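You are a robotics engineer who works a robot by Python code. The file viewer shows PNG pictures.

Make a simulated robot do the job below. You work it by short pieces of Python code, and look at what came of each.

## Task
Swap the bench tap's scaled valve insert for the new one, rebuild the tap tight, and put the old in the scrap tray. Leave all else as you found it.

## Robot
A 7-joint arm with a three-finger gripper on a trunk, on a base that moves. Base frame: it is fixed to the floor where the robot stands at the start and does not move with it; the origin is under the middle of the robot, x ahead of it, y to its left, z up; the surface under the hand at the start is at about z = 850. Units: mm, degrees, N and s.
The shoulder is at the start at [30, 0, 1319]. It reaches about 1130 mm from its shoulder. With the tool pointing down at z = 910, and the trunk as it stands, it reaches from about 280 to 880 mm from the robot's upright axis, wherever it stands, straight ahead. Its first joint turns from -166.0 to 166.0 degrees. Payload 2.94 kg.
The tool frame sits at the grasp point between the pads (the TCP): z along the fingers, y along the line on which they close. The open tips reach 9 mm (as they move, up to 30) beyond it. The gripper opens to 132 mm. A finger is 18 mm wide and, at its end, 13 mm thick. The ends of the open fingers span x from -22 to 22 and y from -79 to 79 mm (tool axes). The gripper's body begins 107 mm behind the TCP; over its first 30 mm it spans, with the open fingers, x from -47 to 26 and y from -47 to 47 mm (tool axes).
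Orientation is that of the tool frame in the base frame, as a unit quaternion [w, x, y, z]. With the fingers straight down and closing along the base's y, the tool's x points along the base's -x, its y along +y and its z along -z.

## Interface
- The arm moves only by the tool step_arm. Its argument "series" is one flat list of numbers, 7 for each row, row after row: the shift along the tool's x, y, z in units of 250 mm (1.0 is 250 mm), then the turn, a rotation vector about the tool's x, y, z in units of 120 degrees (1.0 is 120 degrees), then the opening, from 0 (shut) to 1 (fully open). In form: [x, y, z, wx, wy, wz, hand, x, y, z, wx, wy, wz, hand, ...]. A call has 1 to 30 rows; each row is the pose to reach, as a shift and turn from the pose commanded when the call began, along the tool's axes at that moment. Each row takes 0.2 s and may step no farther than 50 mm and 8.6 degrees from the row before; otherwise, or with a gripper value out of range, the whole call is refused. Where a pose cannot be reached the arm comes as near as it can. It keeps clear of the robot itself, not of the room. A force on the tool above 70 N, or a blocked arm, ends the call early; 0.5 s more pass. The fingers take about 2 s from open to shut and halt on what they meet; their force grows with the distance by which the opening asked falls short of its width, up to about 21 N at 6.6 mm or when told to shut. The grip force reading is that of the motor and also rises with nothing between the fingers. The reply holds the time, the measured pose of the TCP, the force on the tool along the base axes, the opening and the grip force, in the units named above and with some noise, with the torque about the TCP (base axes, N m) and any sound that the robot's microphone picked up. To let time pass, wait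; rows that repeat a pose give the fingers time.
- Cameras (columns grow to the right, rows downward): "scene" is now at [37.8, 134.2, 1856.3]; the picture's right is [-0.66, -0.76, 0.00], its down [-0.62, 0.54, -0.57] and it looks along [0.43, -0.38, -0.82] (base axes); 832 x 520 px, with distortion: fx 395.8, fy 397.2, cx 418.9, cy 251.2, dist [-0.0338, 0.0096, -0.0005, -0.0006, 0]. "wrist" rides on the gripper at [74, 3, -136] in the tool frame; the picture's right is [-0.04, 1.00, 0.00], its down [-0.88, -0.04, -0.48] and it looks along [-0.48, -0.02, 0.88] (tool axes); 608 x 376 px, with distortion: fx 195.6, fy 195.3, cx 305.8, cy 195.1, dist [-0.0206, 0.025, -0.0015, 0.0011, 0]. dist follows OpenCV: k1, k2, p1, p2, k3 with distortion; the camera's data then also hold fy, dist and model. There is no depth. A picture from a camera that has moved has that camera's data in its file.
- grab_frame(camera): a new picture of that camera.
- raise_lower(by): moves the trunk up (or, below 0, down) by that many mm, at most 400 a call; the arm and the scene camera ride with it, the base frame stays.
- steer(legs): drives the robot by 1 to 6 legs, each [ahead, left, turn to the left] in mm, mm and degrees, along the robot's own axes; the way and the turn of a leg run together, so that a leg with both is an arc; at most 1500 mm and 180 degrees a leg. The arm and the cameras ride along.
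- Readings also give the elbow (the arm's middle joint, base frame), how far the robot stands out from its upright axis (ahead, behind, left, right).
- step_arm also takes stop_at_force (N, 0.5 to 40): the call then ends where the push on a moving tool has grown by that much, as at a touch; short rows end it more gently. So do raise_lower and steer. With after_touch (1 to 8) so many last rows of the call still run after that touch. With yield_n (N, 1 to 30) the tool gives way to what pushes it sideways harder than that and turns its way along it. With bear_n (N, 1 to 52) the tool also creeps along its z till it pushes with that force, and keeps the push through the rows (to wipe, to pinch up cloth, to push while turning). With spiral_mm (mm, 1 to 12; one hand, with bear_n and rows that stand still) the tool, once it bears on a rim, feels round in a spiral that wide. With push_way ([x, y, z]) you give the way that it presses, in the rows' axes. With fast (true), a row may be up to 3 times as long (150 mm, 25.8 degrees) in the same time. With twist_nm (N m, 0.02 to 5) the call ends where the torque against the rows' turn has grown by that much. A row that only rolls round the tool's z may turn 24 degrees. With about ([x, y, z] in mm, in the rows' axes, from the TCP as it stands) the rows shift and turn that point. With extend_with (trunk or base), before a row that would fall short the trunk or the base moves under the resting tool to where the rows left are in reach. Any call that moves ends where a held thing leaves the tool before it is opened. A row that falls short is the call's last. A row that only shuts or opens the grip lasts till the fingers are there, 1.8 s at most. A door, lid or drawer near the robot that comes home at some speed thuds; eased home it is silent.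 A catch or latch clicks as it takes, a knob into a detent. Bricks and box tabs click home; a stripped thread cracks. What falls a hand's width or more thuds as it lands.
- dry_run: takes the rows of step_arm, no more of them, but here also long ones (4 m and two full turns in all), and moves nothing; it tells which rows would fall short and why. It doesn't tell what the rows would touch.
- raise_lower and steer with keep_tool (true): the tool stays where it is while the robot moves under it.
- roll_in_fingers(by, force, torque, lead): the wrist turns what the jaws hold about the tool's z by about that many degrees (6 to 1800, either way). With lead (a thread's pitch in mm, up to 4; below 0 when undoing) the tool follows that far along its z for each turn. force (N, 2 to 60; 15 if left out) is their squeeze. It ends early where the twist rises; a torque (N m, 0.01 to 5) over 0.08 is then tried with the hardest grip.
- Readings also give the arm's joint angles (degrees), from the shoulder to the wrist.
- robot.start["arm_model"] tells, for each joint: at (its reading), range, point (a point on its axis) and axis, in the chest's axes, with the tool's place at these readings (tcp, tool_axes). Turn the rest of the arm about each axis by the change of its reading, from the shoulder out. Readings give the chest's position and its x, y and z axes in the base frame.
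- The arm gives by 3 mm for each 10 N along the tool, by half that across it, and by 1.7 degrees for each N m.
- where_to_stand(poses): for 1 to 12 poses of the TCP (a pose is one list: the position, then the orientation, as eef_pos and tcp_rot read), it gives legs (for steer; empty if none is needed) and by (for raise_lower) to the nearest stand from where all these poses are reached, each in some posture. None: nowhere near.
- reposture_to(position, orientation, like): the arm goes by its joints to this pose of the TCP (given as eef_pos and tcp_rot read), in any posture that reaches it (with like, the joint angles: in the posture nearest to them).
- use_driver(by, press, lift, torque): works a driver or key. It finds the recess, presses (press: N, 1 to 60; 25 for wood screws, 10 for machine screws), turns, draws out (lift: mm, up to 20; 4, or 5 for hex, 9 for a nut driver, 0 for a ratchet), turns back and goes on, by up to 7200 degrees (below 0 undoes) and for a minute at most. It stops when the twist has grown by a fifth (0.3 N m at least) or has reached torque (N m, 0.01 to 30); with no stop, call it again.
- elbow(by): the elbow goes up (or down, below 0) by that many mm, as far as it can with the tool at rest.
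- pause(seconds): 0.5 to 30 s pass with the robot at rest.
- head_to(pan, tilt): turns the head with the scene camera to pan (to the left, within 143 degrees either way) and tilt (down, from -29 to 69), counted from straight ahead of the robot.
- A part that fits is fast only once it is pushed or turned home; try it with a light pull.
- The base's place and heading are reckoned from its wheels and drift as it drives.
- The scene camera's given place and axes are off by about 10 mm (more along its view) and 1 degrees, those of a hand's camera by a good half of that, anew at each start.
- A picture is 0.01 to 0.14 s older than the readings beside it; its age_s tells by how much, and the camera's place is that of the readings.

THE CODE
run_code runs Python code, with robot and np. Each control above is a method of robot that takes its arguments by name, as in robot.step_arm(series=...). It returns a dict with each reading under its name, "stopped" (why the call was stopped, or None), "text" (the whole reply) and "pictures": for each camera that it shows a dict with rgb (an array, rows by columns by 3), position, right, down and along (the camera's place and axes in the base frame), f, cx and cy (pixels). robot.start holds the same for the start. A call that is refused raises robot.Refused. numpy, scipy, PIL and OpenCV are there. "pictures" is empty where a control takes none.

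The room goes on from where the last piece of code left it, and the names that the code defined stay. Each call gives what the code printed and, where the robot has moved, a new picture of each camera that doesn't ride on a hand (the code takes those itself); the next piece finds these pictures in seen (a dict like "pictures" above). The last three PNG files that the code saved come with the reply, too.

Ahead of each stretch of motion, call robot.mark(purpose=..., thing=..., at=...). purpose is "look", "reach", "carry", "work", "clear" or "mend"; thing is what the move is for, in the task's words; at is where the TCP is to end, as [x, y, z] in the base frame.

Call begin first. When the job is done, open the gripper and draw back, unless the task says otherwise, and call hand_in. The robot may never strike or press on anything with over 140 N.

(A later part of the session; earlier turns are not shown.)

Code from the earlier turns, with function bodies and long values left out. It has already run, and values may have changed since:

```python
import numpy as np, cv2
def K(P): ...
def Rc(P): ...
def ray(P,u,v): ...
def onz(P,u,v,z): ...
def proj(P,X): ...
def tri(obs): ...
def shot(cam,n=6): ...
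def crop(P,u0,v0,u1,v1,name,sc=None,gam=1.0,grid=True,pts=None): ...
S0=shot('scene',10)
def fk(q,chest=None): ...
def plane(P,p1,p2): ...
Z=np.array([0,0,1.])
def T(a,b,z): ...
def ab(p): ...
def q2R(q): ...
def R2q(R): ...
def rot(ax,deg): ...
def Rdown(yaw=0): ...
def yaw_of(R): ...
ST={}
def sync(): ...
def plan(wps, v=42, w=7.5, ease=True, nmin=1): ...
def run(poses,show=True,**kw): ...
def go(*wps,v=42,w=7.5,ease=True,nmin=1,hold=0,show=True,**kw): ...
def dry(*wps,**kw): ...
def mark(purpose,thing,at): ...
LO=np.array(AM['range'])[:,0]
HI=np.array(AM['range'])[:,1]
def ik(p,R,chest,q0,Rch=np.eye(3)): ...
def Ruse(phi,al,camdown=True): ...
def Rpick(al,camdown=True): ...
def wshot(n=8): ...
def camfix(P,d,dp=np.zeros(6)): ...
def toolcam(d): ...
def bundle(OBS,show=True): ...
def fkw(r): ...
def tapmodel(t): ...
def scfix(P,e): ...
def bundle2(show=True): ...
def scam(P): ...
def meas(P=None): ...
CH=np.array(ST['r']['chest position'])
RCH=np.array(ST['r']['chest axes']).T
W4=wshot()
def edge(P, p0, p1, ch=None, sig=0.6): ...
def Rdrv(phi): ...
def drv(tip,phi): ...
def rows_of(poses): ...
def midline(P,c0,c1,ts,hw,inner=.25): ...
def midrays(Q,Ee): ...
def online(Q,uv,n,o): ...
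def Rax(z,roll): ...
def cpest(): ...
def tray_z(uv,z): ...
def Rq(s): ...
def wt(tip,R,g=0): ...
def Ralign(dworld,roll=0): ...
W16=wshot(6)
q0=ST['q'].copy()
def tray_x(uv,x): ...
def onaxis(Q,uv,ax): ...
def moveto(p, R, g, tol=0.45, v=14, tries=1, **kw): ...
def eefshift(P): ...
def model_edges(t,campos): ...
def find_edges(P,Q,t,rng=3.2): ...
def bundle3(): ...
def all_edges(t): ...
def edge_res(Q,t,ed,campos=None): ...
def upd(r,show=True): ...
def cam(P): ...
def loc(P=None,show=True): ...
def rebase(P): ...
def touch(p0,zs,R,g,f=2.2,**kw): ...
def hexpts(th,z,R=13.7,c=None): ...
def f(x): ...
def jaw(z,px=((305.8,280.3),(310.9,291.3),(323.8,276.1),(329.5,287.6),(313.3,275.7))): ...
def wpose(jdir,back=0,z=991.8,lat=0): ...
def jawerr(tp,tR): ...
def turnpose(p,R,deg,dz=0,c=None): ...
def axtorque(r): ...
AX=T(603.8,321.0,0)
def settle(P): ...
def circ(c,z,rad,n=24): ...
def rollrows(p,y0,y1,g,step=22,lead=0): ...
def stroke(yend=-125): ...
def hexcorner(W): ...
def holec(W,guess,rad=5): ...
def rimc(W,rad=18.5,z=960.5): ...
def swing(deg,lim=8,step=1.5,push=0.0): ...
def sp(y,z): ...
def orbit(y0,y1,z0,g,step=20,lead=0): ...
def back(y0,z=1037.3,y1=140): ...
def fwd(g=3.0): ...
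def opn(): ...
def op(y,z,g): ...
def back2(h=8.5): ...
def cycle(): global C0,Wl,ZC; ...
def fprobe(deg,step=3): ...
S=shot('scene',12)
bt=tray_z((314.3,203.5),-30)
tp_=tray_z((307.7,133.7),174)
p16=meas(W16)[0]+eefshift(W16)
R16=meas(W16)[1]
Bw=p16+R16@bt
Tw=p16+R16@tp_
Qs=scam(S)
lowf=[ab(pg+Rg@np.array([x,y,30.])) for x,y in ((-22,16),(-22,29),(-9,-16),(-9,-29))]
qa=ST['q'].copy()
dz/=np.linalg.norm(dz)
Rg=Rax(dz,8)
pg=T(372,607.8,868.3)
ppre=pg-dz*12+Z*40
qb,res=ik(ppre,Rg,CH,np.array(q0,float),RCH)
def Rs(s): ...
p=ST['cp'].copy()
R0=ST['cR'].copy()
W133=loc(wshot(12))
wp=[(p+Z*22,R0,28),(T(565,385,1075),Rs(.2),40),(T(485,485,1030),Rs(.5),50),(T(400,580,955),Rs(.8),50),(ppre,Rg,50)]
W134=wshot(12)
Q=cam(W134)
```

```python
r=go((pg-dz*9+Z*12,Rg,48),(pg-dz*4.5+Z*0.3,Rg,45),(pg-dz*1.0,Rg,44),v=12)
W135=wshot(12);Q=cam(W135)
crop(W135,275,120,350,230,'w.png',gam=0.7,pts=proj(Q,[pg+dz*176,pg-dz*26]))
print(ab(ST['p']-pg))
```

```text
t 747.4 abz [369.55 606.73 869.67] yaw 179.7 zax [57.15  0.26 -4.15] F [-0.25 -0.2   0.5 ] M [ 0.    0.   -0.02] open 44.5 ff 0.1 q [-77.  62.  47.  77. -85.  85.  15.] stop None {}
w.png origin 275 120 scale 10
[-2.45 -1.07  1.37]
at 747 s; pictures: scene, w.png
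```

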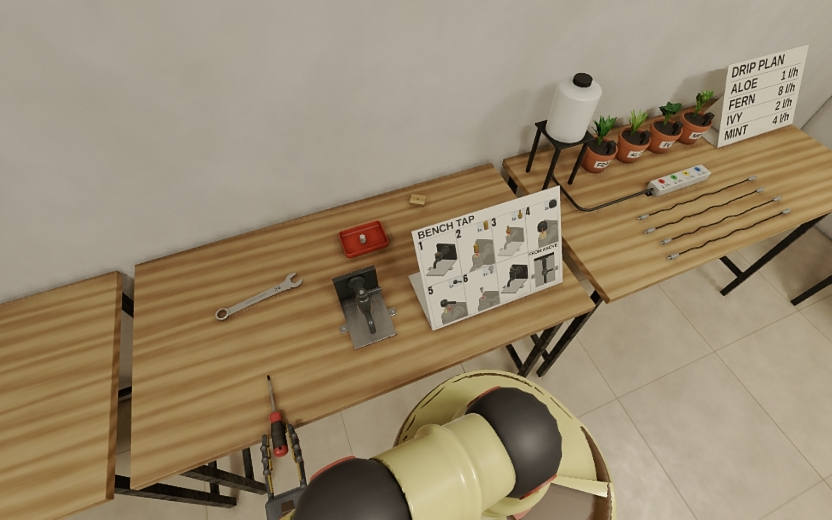

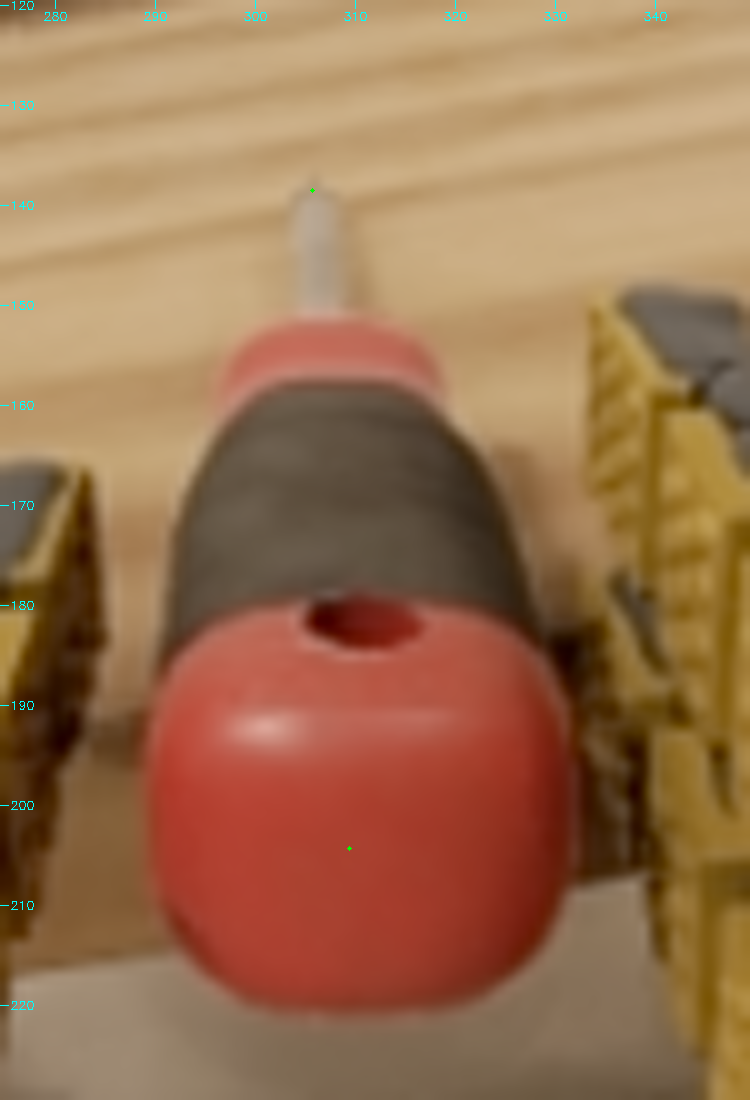

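```python
p=ST['cp']+dz*1.3
r=run([(p,Rg,42),(p,Rg,0)])
if 29<r['opening']<35:
    mark('carry','screwdriver',AX+Z*1191)
    r=run([(p+Z*h-dz*h*.1,Rg,0) for h in (2,7,15,24)])
W136=wshot(12);crop(W136,275,120,350,230,'w.png',gam=0.7)
```

```text
t 748.8 abz [372.69 606.8  869.56] yaw 179.7 zax [57.14  0.25 -4.22] F [-0.22  0.03  0.2 ] M [0.   0.02 0.01] open 31.4 ff 20.7 q [-77.  62.  47.  77. -85.  85.  15.] stop None {}
t 750.1 abz [369.74 606.79 893.39] yaw 179.8 zax [57.14  0.35 -4.25] F [ 0.2  -0.25 -0.9 ] M [-0.03  0.04  0.  ] open 31.4 ff 20.3 q [-77.  59.  48.  80. -84.  85.  15.] stop None {}
w.png origin 275 120 scale 10
at 750 s; pictures: scene, w.png
```

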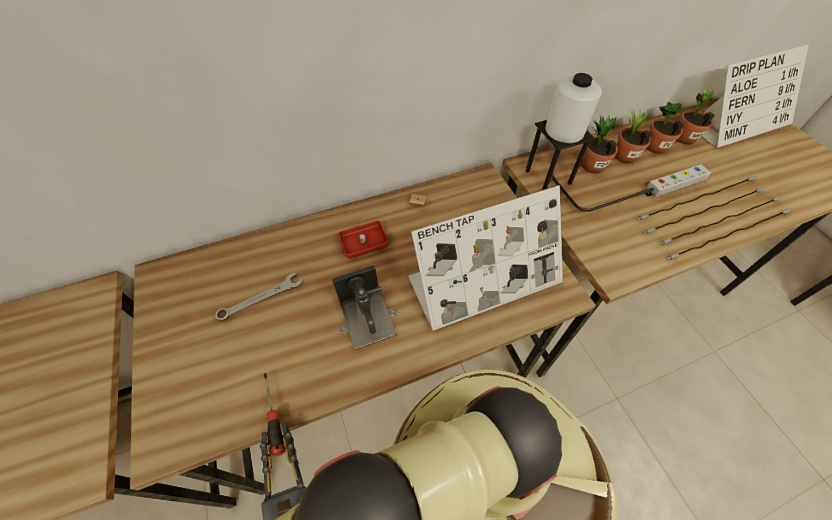

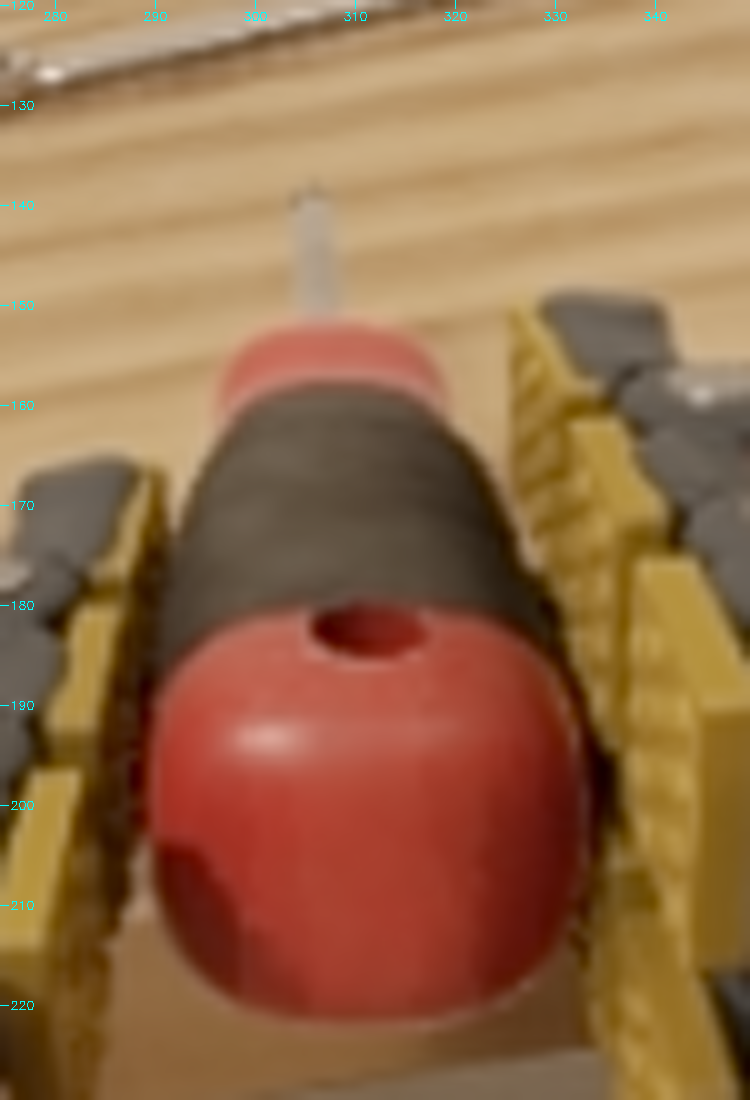

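```python
TIP=tray_z((305.5,138.5),175);print(TIP)
R1=Rdown(20);pe=AX+Z*(1009.8+14)-R1@TIP
qa=ST['q'].copy();qb,res=ik(pe,R1,CH,np.array([7,1,26,108,0,46,-8.]),RCH);print(qb,res)
wp=[(T(368,598,965),Rs(.06),0),(T(410,540,1085),Rs(.35),0),(T(495,430,1180),Rs(.7),0),(T(590,335,1222),Rs(.95),0),(pe,R1,0)]
ps=plan(wp,v=40,w=7);print(len(ps))
print(np.array([np.r_[ab(x[0]),ab(x[0]+x[1]@TIP)] for x in ps[::2]]).round(0))
dry(*wp,v=40,w=7)
```

```text
[ -0.63  -1.62 175.  ]
[  6.84   1.18  25.54 107.13   0.2   46.12  -7.53] 1.5156350640212462e-06
27
[[ 369.  606.  911.  543.  601.  897.]
 [ 368.  595.  978.  538.  557.  954.]
 [ 375.  581. 1017.  531.  511.  980.]
 [ 388.  566. 1047.  523.  468.  996.]
 [ 403.  549. 1073.  512.  429. 1006.]
 [ 418.  529. 1098.  498.  399. 1015.]
 [ 435.  507. 1123.  489.  375. 1020.]
 [ 454.  481. 1145.  482.  357. 1025.]
 [ 475.  454. 1165.  479.  344. 1029.]
 [ 499.  426. 1183.  484.  337. 1033.]
 [ 530.  393. 1201.  512.  329. 1039.]
 [ 564.  360. 1216.  549.  322. 1046.]
 [ 592.  333. 1221.  585.  321. 1046.]
 [ 603.  322. 1199.  604.  321. 1024.]]
27 every row is in reach
at 750 s; pictures: scene
```

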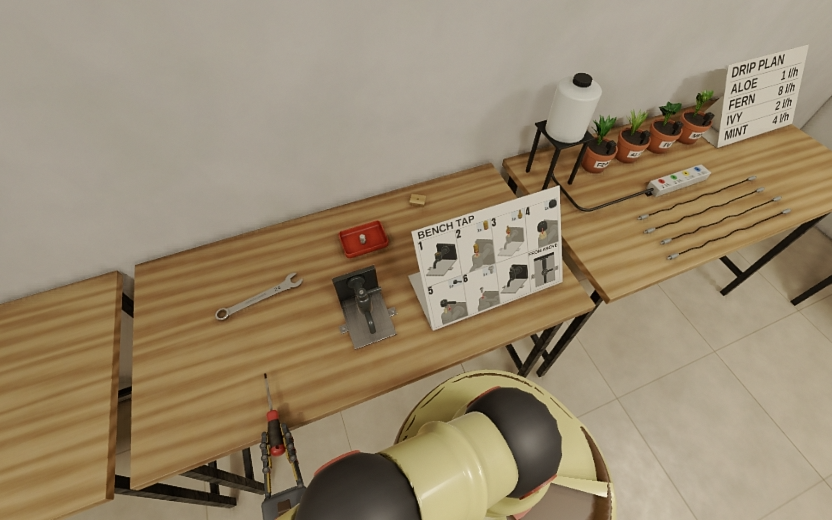

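```python
r=run(ps)
W137=wshot(16)
try: W137=loc(W137)
except Exception as e: print(e)
Q=cam(W137);tp_=W137.get('tcp',W137['tp']);Rm=meas(W137)[1]
print('tip',ab(tp_+Rm@TIP))
crop(W137,285,112,335,162,'w.png',gam=0.6,pts=np.r_[proj(Q,circ(AX,1008,5.5,12)),proj(Q,[tp_+Rm@TIP])])
S=shot('scene',16);crop(S,345,265,385,310,'s.png',gam=0.7)
```

```text
t 756.1 abz [ 604.81  321.39 1201.24] yaw 20.3 zax [  0.15  -0.29 -57.3 ] F [-0.09 -0.35 -0.8 ] M [-0.02 -0.01 -0.02] open 31.4 ff 21.4 q [  7.  -3.  31. 104.  -0.  47.  -7.] stop None {}
loc [ 602.99  321.2  1200.98] vs readings [-1.81 -0.19 -0.25] n 45 sd [0.39 0.34 0.62]
tip [ 604.61  319.   1025.99]
Traceback (most recent call last):
  File "code185", line 7, in <module>
    crop(W137,285,112,335,162,'w.png',gam=0.6,pts=np.r_[proj(Q,circ(AX,1008,5.5,12)),proj(Q,[tp_+Rm@TIP])])
                                                  ~~~~~^^^^^^^^^^^^^^^^^^^^^^^^^^^^^^^^^^^^^^^^^^^^^^^^^^^
ValueError: all the input arrays must have same number of dimensions, but the array at index 0 has 2 dimension(s) and the array at index 1 has 1 dimension(s)
at 756 s; pictures: scene
```

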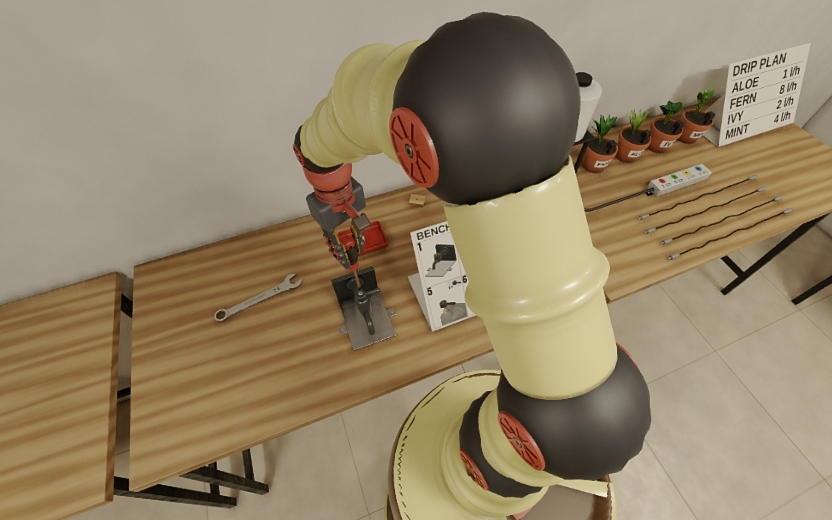

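```python
crop(W137,290,118,325,158,'w.png',gam=0.6,pts=np.vstack([proj(Q,circ(AX,1008,5.5,12)),proj(Q,tp_+Rm@TIP)]))
S=shot('scene',16);crop(S,345,265,385,310,'s.png',gam=0.7)
```

```text
w.png origin 290 118 scale 27
s.png origin 345 265 scale 24
at 756 s; pictures: w.png, s.png
```

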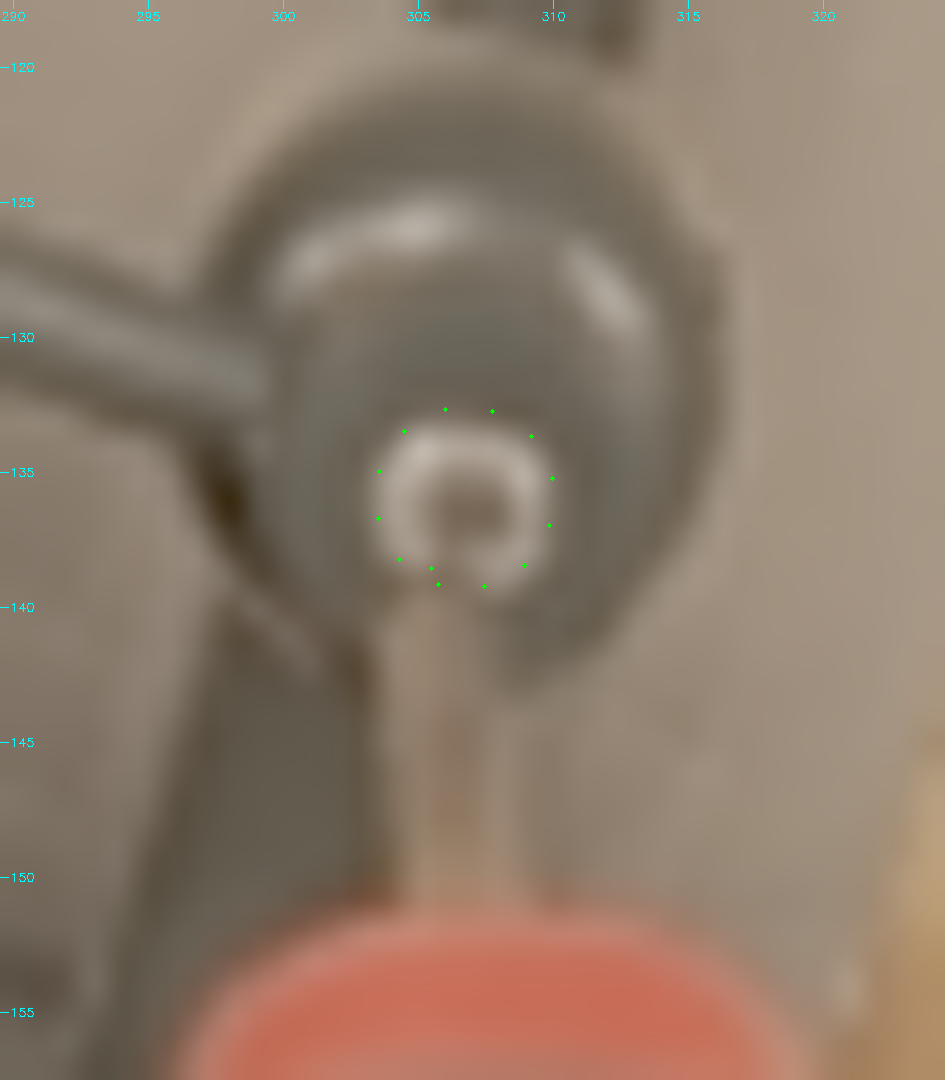

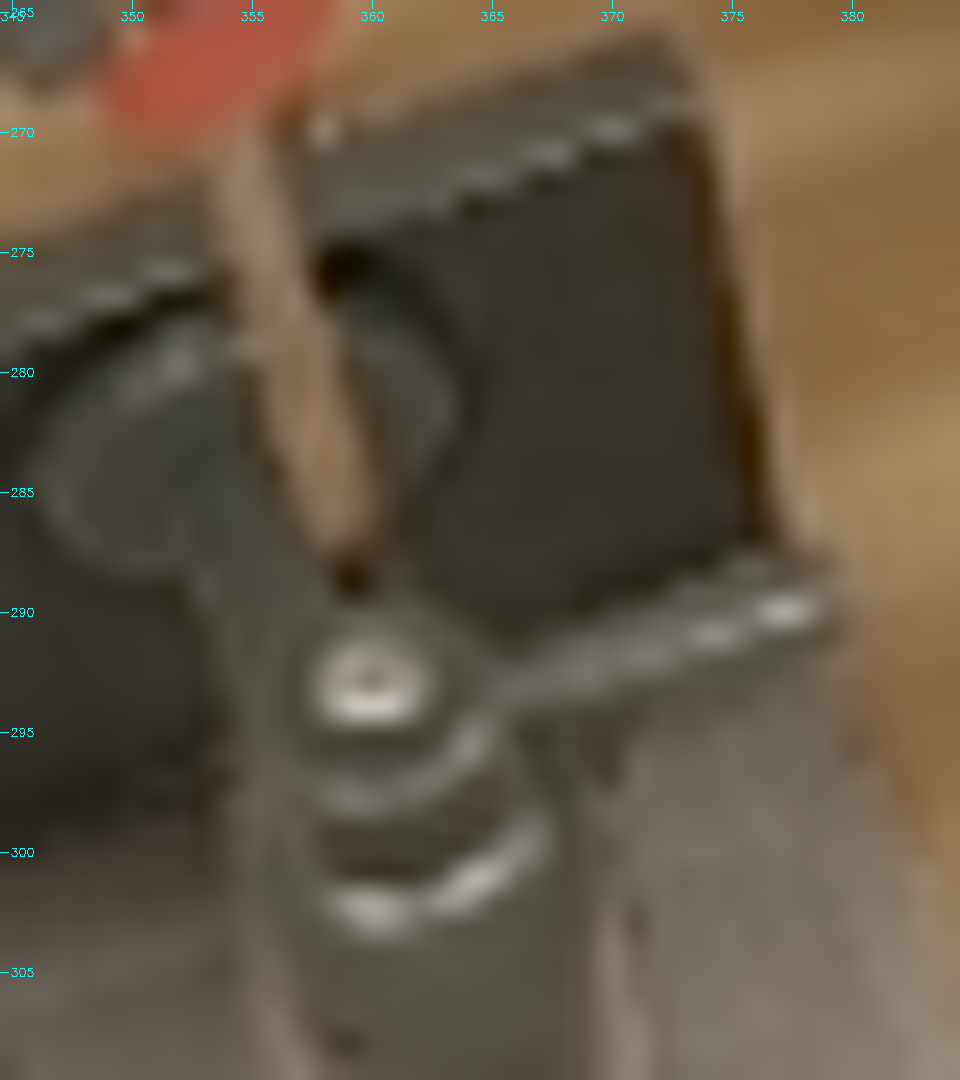

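```python
h=tray_z((306.8,136.4),191.4);d=h-TIP;print(h,d)
Rm=meas(W137)[1]
p=ST['cp']+Rm@np.array([d[0],d[1],10.3]);R0=ST['cR'].copy()
mark('reach','lever screw',p)
r=run([((ST['cp']+p)/2,R0,0),(p,R0,0)])
W138=loc(wshot(16));Q=cam(W138);tp_=W138['tcp'];Rm=meas(W138)[1]
print('tip',ab(tp_+Rm@TIP))
crop(W138,290,118,325,158,'w.png',gam=0.6,pts=np.vstack([proj(Q,circ(AX,1008,5.5,12)),proj(Q,tp_+Rm@TIP)]))
S=shot('scene',16);crop(S,345,270,385,310,'s.png',gam=0.7)
```

```text
[ -1.     0.68 191.4 ] [-0.37  2.3  16.4 ]
t 757.0 abz [ 603.29  322.56 1188.57] yaw 19.9 zax [  0.12  -0.01 -57.3 ] F [ 0.69  0.14 -1.2 ] M [ 0.03 -0.01 -0.03] open 31.4 ff 21.0 q [  7.  -2.  32. 104.   0.  46.  -7.] stop None {}
loc [ 603.51  322.6  1188.88] vs readings [0.21 0.04 0.3 ] n 46 sd [0.32 0.32 0.63]
tip [ 605.02  321.26 1013.88]
w.png origin 290 118 scale 27
s.png origin 345 270 scale 27
at 757 s; pictures: scene, w.png, s.png
```

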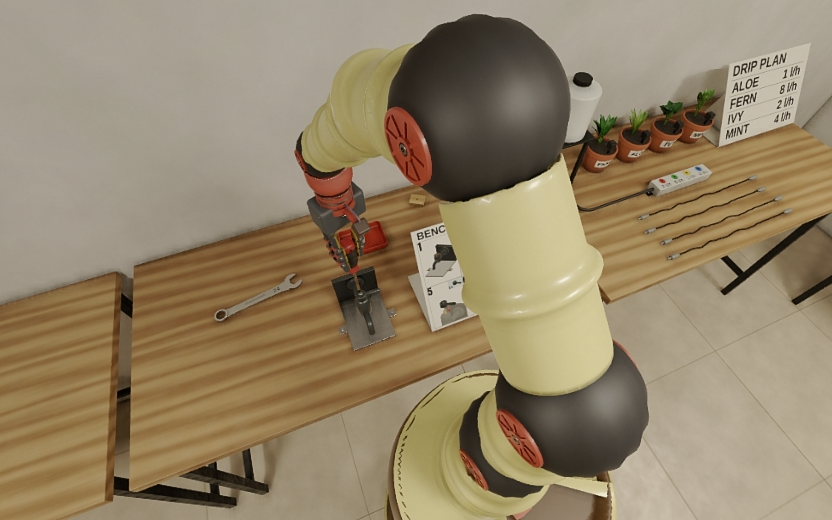

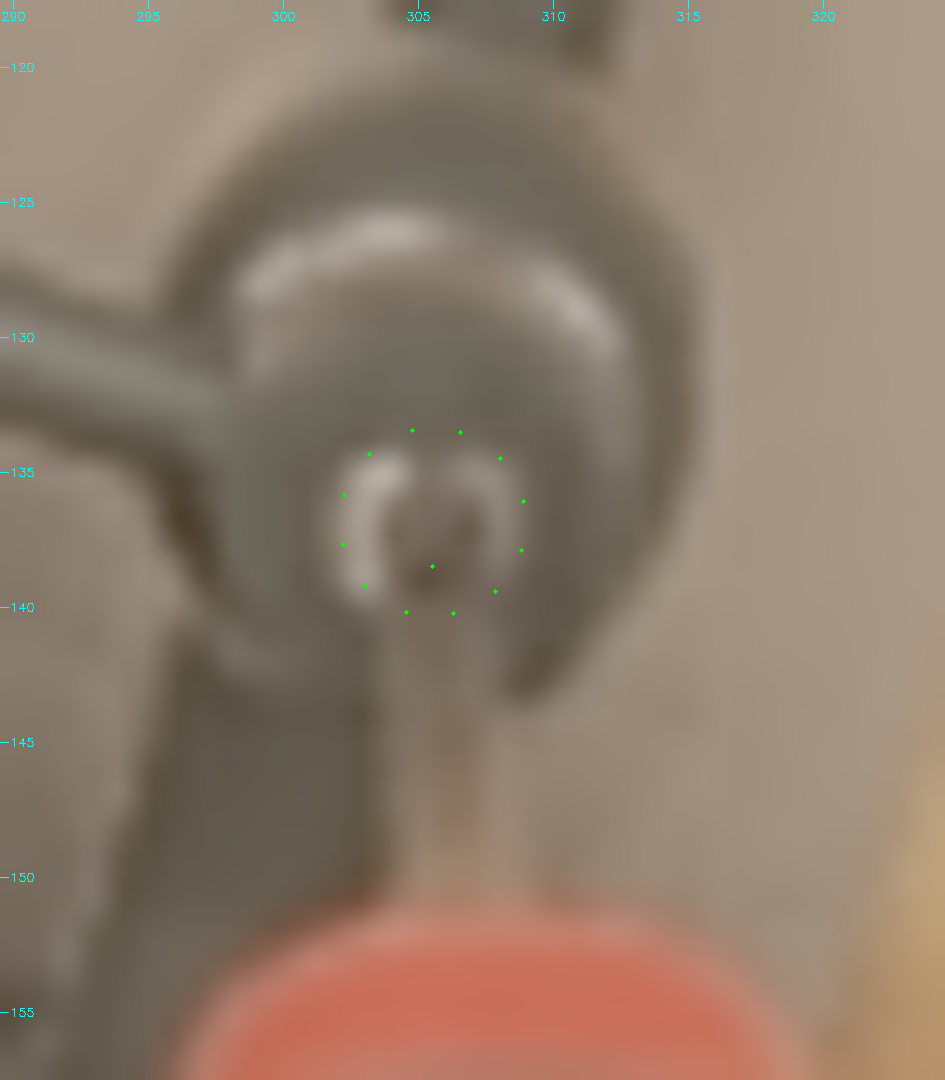

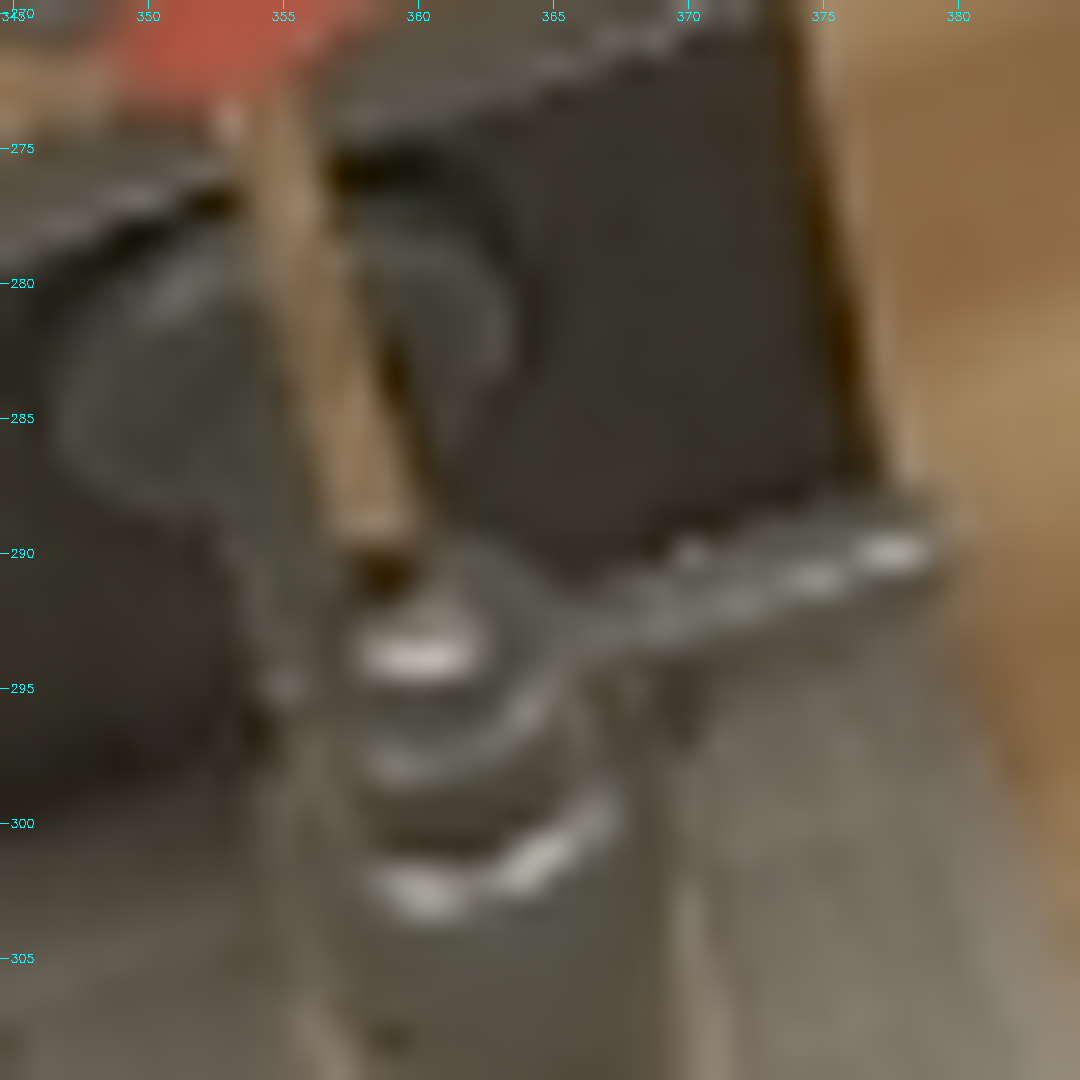

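```python
mark('work','lever screw',ST['p']-Z*6)
r=upd(robot.use_driver(by=50,press=10,lift=4,torque=0.2));sync();print(r['text'])
W139=loc(wshot(16));Q=cam(W139);tp_=W139['tcp'];Rm=meas(W139)[1]
print('tip',ab(tp_+Rm@TIP))
crop(W139,275,105,345,215,'w.png',gam=0.6,pts=np.vstack([proj(Q,circ(AX,1008,5.5,12)),proj(Q,tp_+Rm@TIP)]))
```

```text
t 778.4 abz [ 604.27  323.12 1184.88] yaw -67.2 zax [  0.43  -0.54 -57.3 ] F [ 0.9  -0.74 -1.  ] M [-0.04 -0.03  0.  ] open 31.4 ff 21.2 q [  6.  -2.  32. 104.  -1.  45.  81.] stop the twist has grown {'turned': 34.0}
time_s: 778.4
eef_pos: [678.7, 100.6, 1184.7]
tcp_rot: [0.006, 0.688, 0.725, -0.004]
force: [0.6, -1.0, -1.0]
torque: [-0.05, -0.01, 0.0]
opening: 31.4
finger_force: 21.2
joint angles: [6.2, -2.0, 32.2, 104.1, -1.0, 45.2, 81.2]
elbow: [349.5, 139.7, 1713.3]
trunk travel left (down, up): [-382.0, 158.0]
robot x, y, heading: [178.7, 152.8, -0.0]
stands out: [553.0, 301.0, 272.0, 272.0]
chest position: [184.1, 156.1, 1317.1]
chest axes: [[1.0, -0.0044, -0.004], [0.0044, 1.0, -0.0005], [0.0041, 0.0005, 1.0]]
head pan, tilt: [-41.0, 54.8]
turned: 34.0
stopped: the twist has grown
loc [ 604.08  322.53 1184.33] vs readings [-0.18 -0.59 -0.54] n 42 sd [0.32 0.34 0.64]
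tip [ 604.13  319.67 1009.35]
w.png origin 275 105 scale 10
at 778 s; pictures: scene, w.png
```

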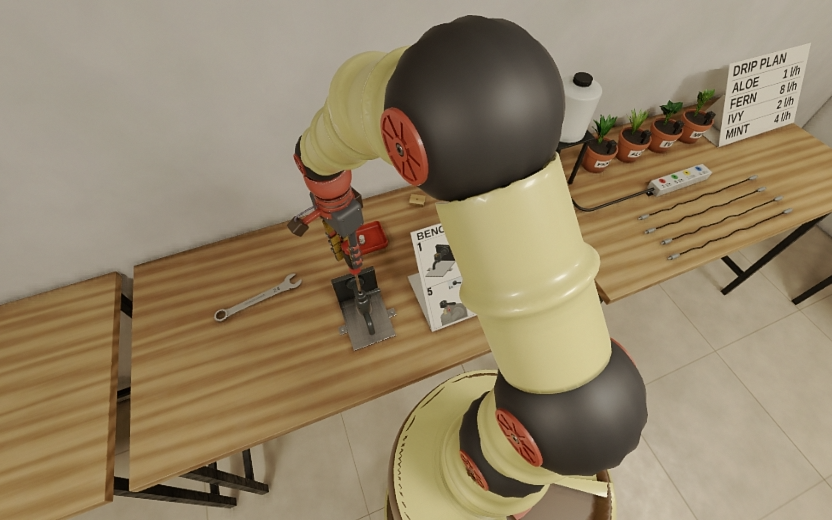

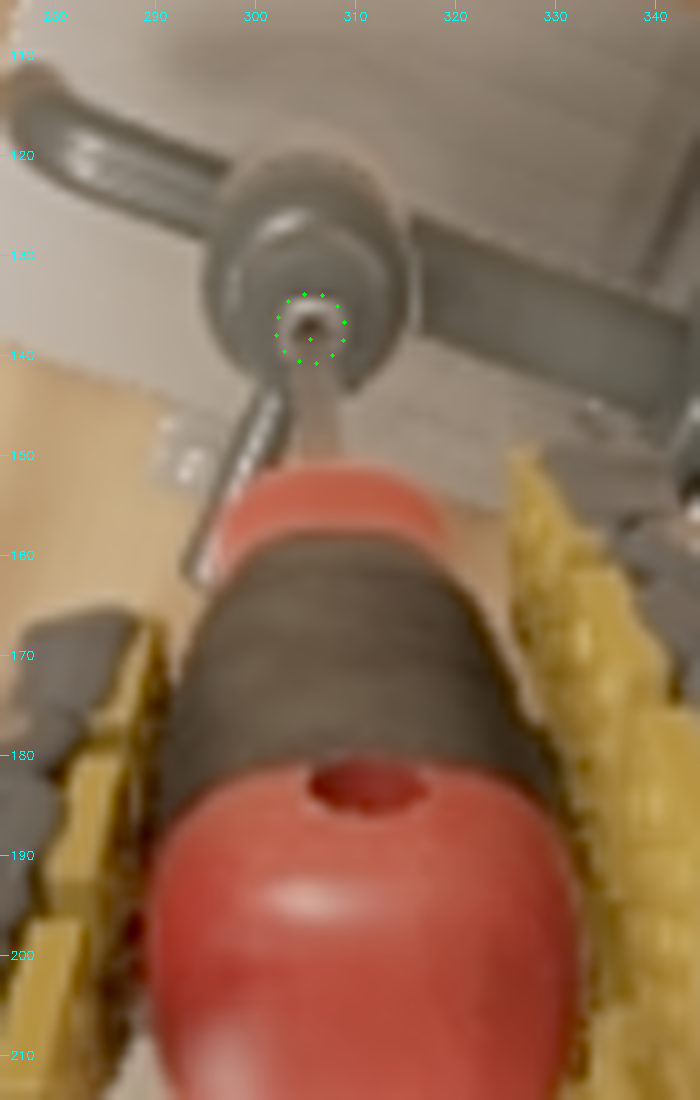

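```python
p=ST['cp'].copy();R0=ST['cR'].copy()
r=run([(p,R0,0)]*5,bear_n=10)
W140=loc(wshot(12));print('tip',ab(W140['tcp']+meas(W140)[1]@TIP));crop(W140,290,118,325,158,'w.png',gam=0.6)
```

```text
t 779.8 abz [ 604.44  323.31 1184.82] yaw -67.2 zax [  0.39  -0.62 -57.3 ] F [-0.87 -0.53  8.2 ] M [-0.13  0.12 -0.04] open 31.4 ff 20.9 q [  6.  -2.  32. 104.  -1.  45.  81.] stop None {'mean force': [-0.8, -0.33, 8.99]}
loc [ 604.33  322.84 1184.28] vs readings [-0.11 -0.47 -0.54] n 42 sd [0.32 0.33 0.64]
tip [ 604.27  319.75 1009.3 ]
w.png origin 290 118 scale 27
at 780 s; pictures: scene, w.png
```

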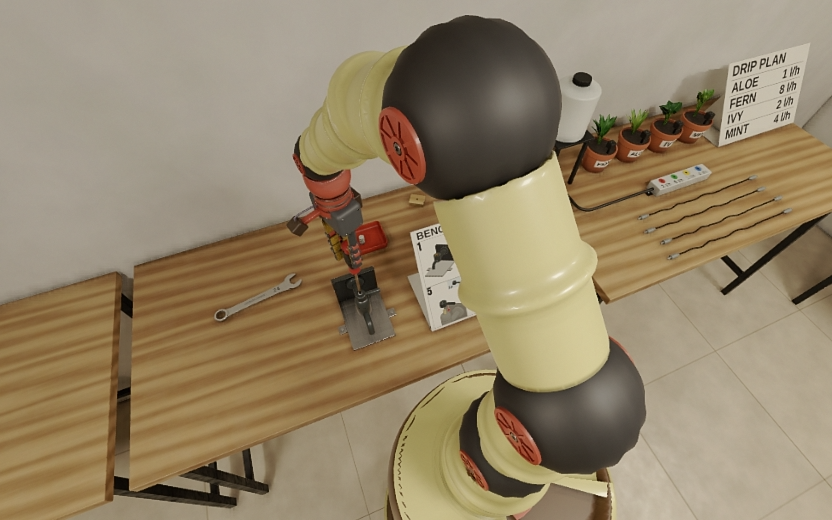

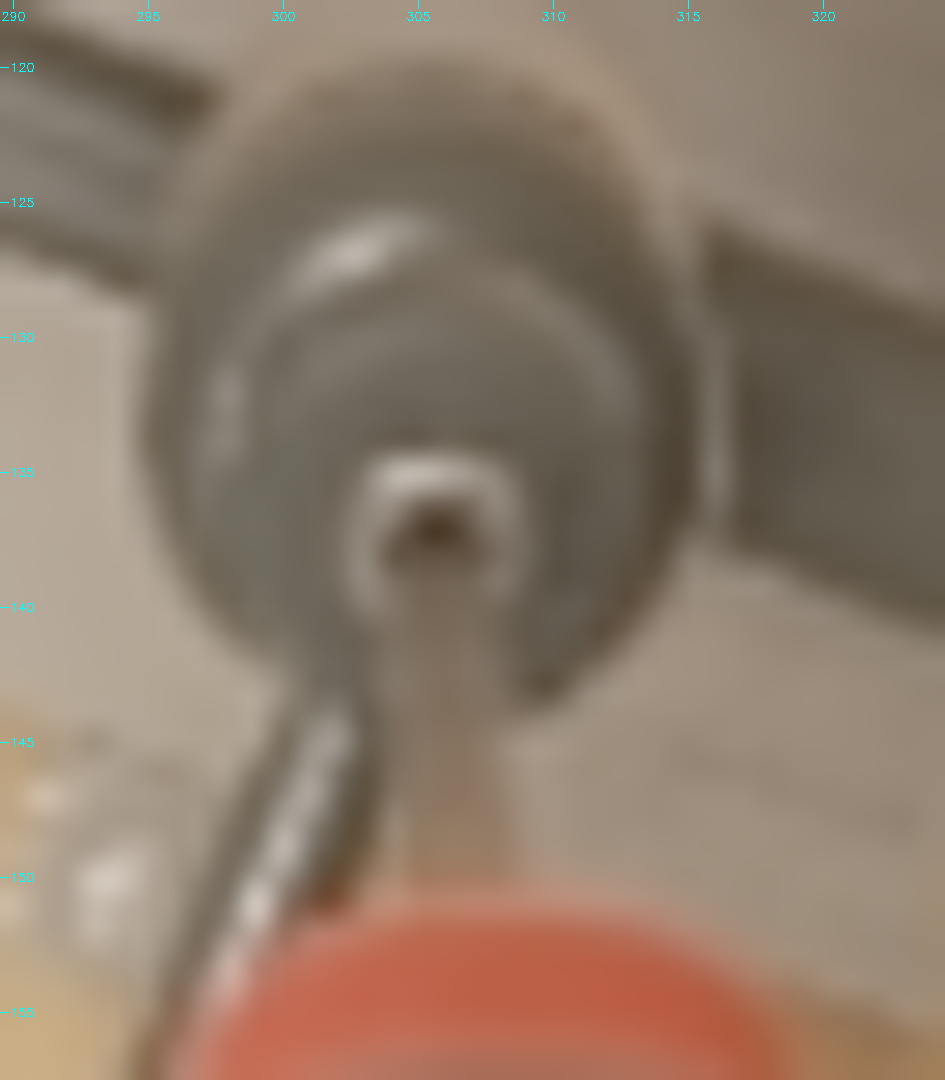

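```python
p=ST['cp'].copy();R0=ST['cR'].copy();o=np.array([-1.3,-1.7,0])
ps=[(p+R0@o-R0@rot(np.array([0,0,1.]),a)@o,R0@rot(np.array([0,0,1.]),a),0) for a in np.arange(2.5,50.1,2.5)]
y0=yaw_of(R0)
r=run(ps,bear_n=10,twist_nm=0.33);print('turned',y0-yaw_of(ST['R']));print(r['text'][-200:])
W141=loc(wshot(12));print('tip',ab(W141['tcp']+meas(W141)[1]@TIP));crop(W141,275,105,345,215,'w.png',gam=0.6)
```

```text
t 784.7 abz [ 606.17  321.73 1184.18] yaw -116.6 zax [  0.18  -0.5  -57.3 ] F [-0.63 -0.01  7.7 ] M [-0.03  0.15  0.29] open 31.4 ff 21.2 q [  7.  -2.  32. 104.  -1.  46. 130.] stop None {}
turned 49.35925302332808
-0.0]
stands out: [578.0, 301.0, 272.0, 272.0]
chest position: [182.9, 156.4, 1317.7]
chest axes: [[1.0, -0.0044, -0.0026], [0.0044, 1.0, -0.0007], [0.0026, 0.0007, 1.0]]
head pan, tilt: [-41.0, 54.8]
loc [ 605.88  321.54 1184.42] vs readings [-0.29 -0.19  0.24] n 51 sd [0.29 0.3  0.56]
tip [ 604.7   320.18 1009.42]
w.png origin 275 105 scale 10
at 785 s; pictures: scene, w.png
```

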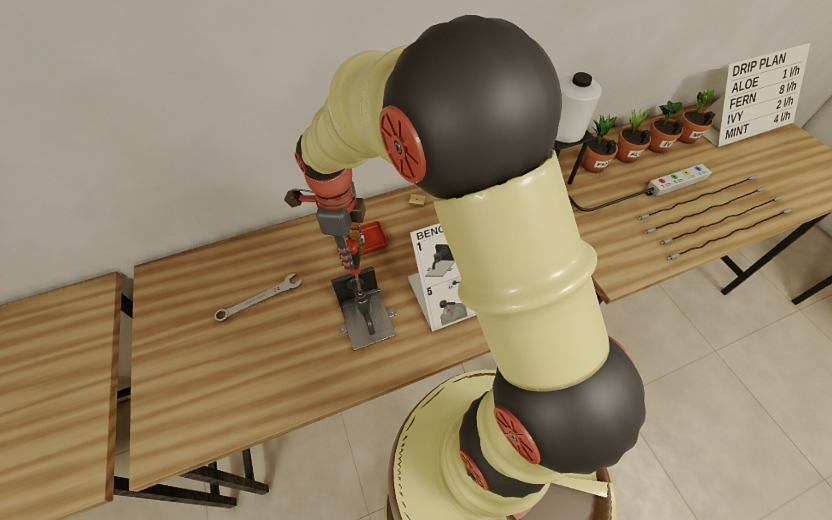

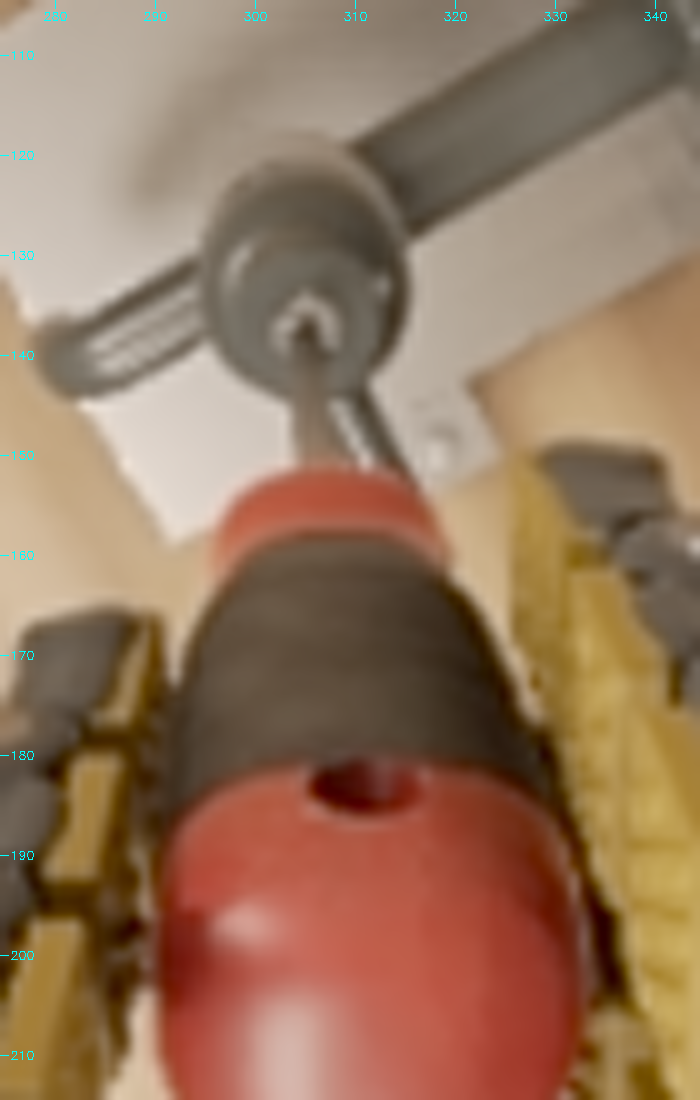

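```python
crop(W4,200,20,420,330,'a.png',gam=0.8)
crop(S0,100,330,300,470,'b.png',gam=0.8)
def place(head,pitch=10.5):
    d=T(np.cos(np.radians(head))*np.cos(np.radians(pitch)),np.sin(np.radians(head))*np.cos(np.radians(pitch)),-np.sin(np.radians(pitch)))
    h=T(np.cos(np.radians(head)),np.sin(np.radians(head)),0)
    tip=T(483,590,852)+h*147.4
    R=Rax(d,0);return tip-d*174,R
rng=np.random.default_rng(0)
for head in (-90,-82,-75):
    p_,R_=place(head);sols=[]
    for k in range(25):
        qi=np.array([-60,60,45,60,-60,100,0.])+rng.normal(0,25,7)
        q,res=ik(p_,R_,CH,qi,RCH)
        if res<0.5: sols.append((np.min(np.minimum(q-LO,HI-q)),q))
    sols.sort(key=lambda x:-x[0])
    print(head,ab(p_).round(0),len(sols),[(round(m),q.round(0).tolist()) for m,q in sols[:2]])
    print(robot.where_to_stand(poses=[list(map(float,p_))+list(map(float,R2q(R_)))])['text'])
```

```text
a.png origin 200 20 scale 3
b.png origin 100 330 scale 7
-90 [483. 614. 884.] 0 []
legs: [[75.0, 75.0, 0.0]]
by: -100.0
-82 [480. 613. 884.] 25 [(5, [-46.0, 104.0, -19.0, 59.0, -34.0, 110.0, -20.0]), (5, [-46.0, 94.0, 0.0, 49.0, -34.0, 110.0, -20.0])]
legs: [[75.0, 75.0, 0.0]]
by: -100.0
-75 [477. 613. 884.] 25 [(10, [-48.0, 96.0, -8.0, 61.0, -38.0, 105.0, -19.0]), (10, [-48.0, 95.0, -6.0, 59.0, -38.0, 105.0, -19.0])]
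legs: [[75.0, 75.0, 0.0]]
by: -100.0
at 785 s; pictures: scene, a.png, b.png
```

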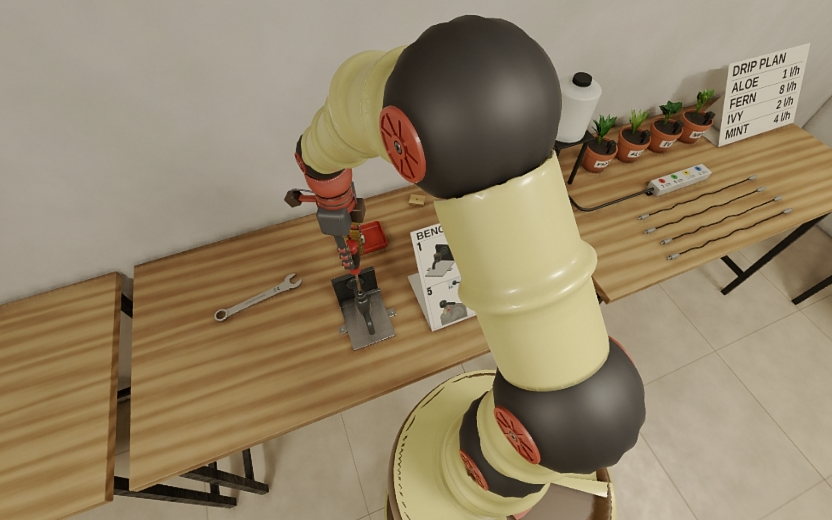

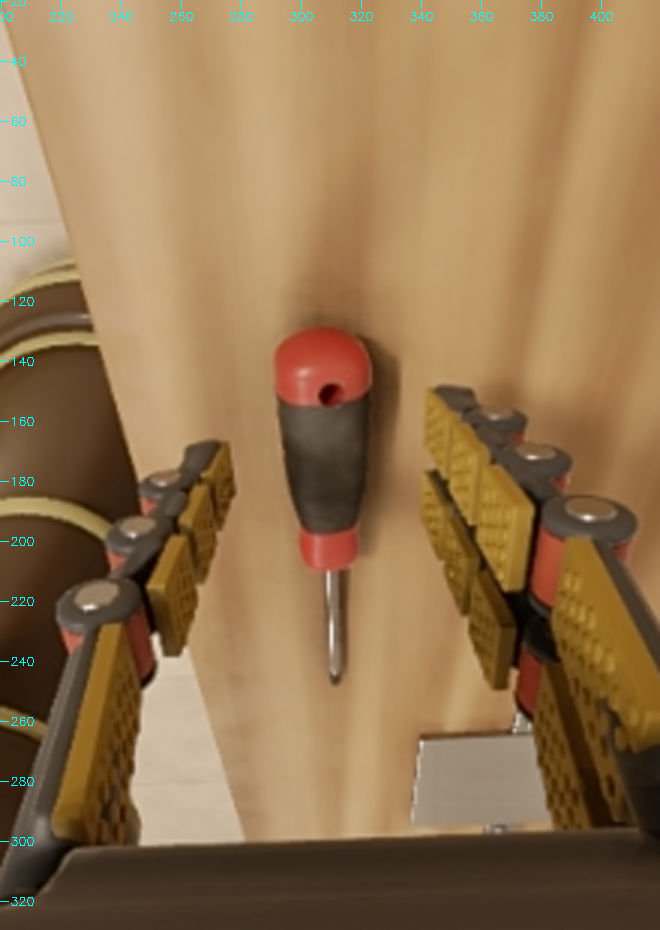

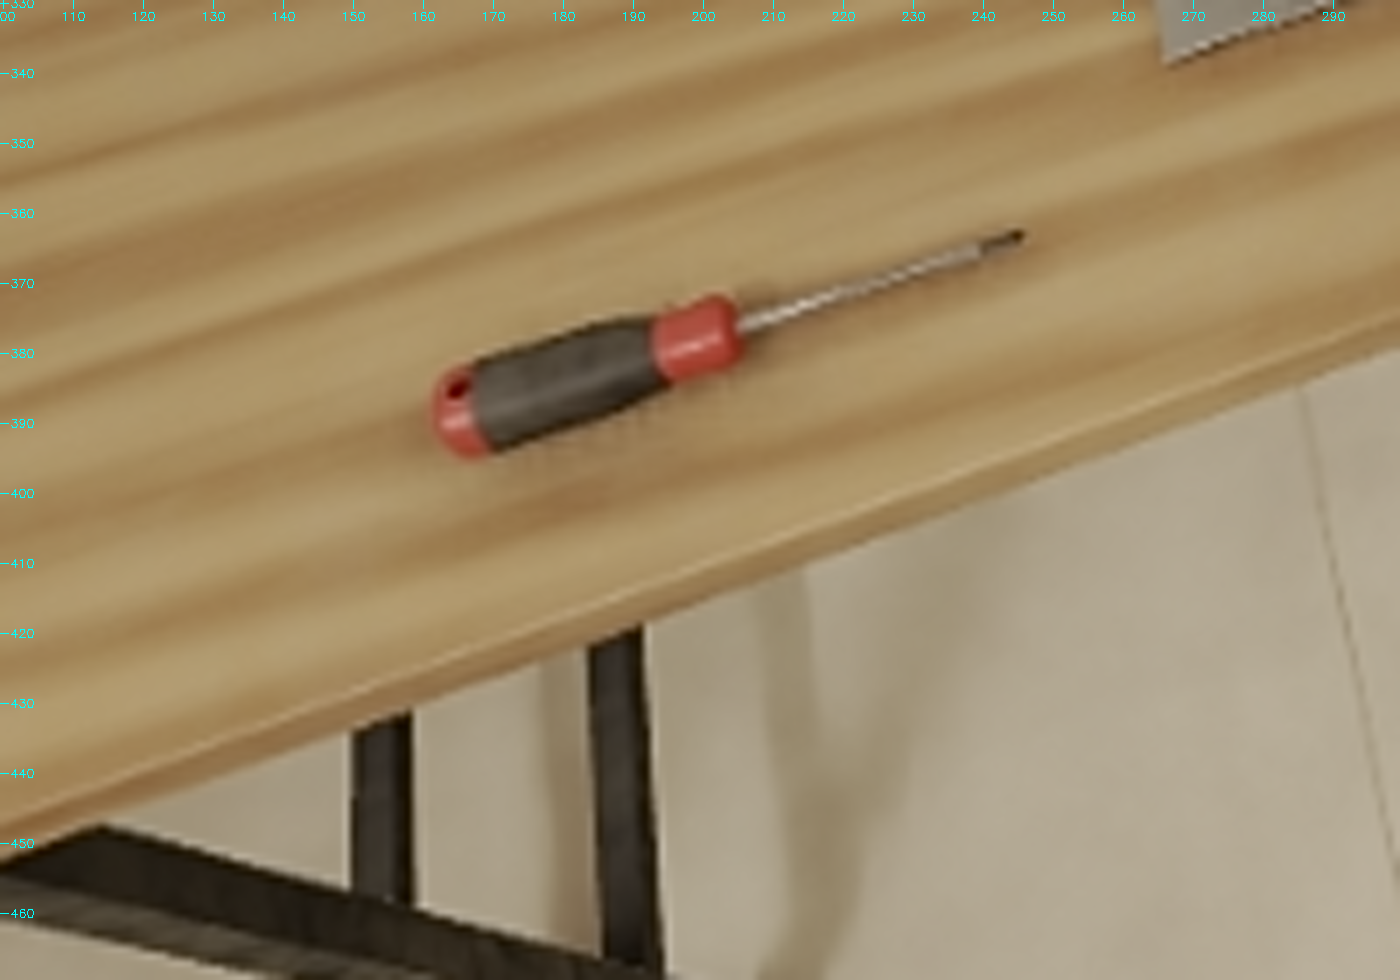

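```python
HEAD=-78
pP,RP=place(HEAD)
qa=ST['q'].copy();qb,res=ik(pP+Z*25,RP,CH,np.array([-47,90,0,58,-36,107,-19.]),RCH);print(qb,res)
for s in np.linspace(0,1,11):
    t_,R_,pts=fk(qa+(qb-qa)*s);print(round(s,1),ab(CH+RCH@t_).round(0),'tip',ab(CH+RCH@(t_+R_@TIP)).round(0),ab(RCH@R_[:,2]).round(2),ab(RCH@R_[:,0]).round(2),'wrist',ab(CH+RCH@pts[5]).round(0),'elbow',ab(CH+RCH@pts[3]).round(0))
def Ps(s): return CH+RCH@fk(qa+(qb-qa)*s)[0]
p=ST['cp'].copy();R0=ST['cR'].copy()
wp=[(p+Z*28,R0,0),(Ps(.15)+Z*60,Rs(.15),0),(Ps(.4)+Z*70,Rs(.4),0),(Ps(.7)+Z*55,Rs(.7),0),(Ps(.9)+Z*25,Rs(.9),0),(pP+Z*14,RP,0)]
ps=plan(wp,v=42,w=7.5);print(len(ps));dry(*wp,v=42,w=7.5)
```

```text
[-47.46  89.65  -0.45  57.52 -36.15 106.67 -19.2 ] 4.531601759782772e-07
0.0 [ 604.  321. 1187.] tip [ 603.  320. 1012.] [ 0.01 -0.01 -1.  ] [ 0.45  0.89 -0.01] wrist [ 602.  324. 1455.] elbow [ 285.  252. 1713.]
0.1 [ 608.  356. 1164.] tip [589. 338. 991.] [-0.1  -0.1  -0.99] [ 0.06  0.99 -0.1 ] wrist [ 634.  381. 1430.] elbow [ 331.  282. 1695.]
0.2 [ 609.  389. 1140.] tip [577. 352. 972.] [-0.18 -0.21 -0.96] [-0.33  0.93 -0.14] wrist [ 657.  444. 1398.] elbow [ 370.  319. 1670.]
0.3 [ 608.  422. 1113.] tip [567. 363. 953.] [-0.23 -0.33 -0.92] [-0.67  0.74 -0.1 ] wrist [ 669.  511. 1359.] elbow [ 400.  362. 1638.]
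0.4 [ 602.  455. 1085.] tip [559. 372. 937.] [-0.25 -0.46 -0.85] [-0.89  0.46  0.01] wrist [ 668.  579. 1313.] elbow [ 420.  409. 1599.]
0.5 [ 593.  486. 1056.] tip [553. 381. 922.] [-0.23 -0.59 -0.77] [-0.97  0.15  0.18] wrist [ 655.  646. 1263.] elbow [ 429.  457. 1555.]
0.6 [ 580.  517. 1026.] tip [549. 391. 909.] [-0.18 -0.72 -0.67] [-0.92 -0.12  0.38] wrist [ 629.  708. 1207.] elbow [ 427.  504. 1506.]
0.7 [562. 546. 996.] tip [544. 402. 898.] [-0.11 -0.82 -0.56] [-0.74 -0.31  0.59] wrist [ 592.  765. 1148.] elbow [ 413.  547. 1453.]
0.8 [539. 572. 967.] tip [538. 415. 889.] [-0.02 -0.9  -0.44] [-0.49 -0.38  0.78] wrist [ 544.  812. 1086.] elbow [ 390.  584. 1397.]
0.9 [511. 595. 937.] tip [528. 430. 882.] [ 0.09 -0.94 -0.32] [-0.22 -0.33  0.92] wrist [ 487.  848. 1022.] elbow [ 359.  613. 1339.]
1.0 [478. 613. 909.] tip [515. 445. 876.] [ 0.2  -0.96 -0.18] [ 0.04 -0.18  0.98] wrist [423. 871. 958.] elbow [ 321.  631. 1280.]
32
30 every row is in reach
at 785 s; pictures: scene
```

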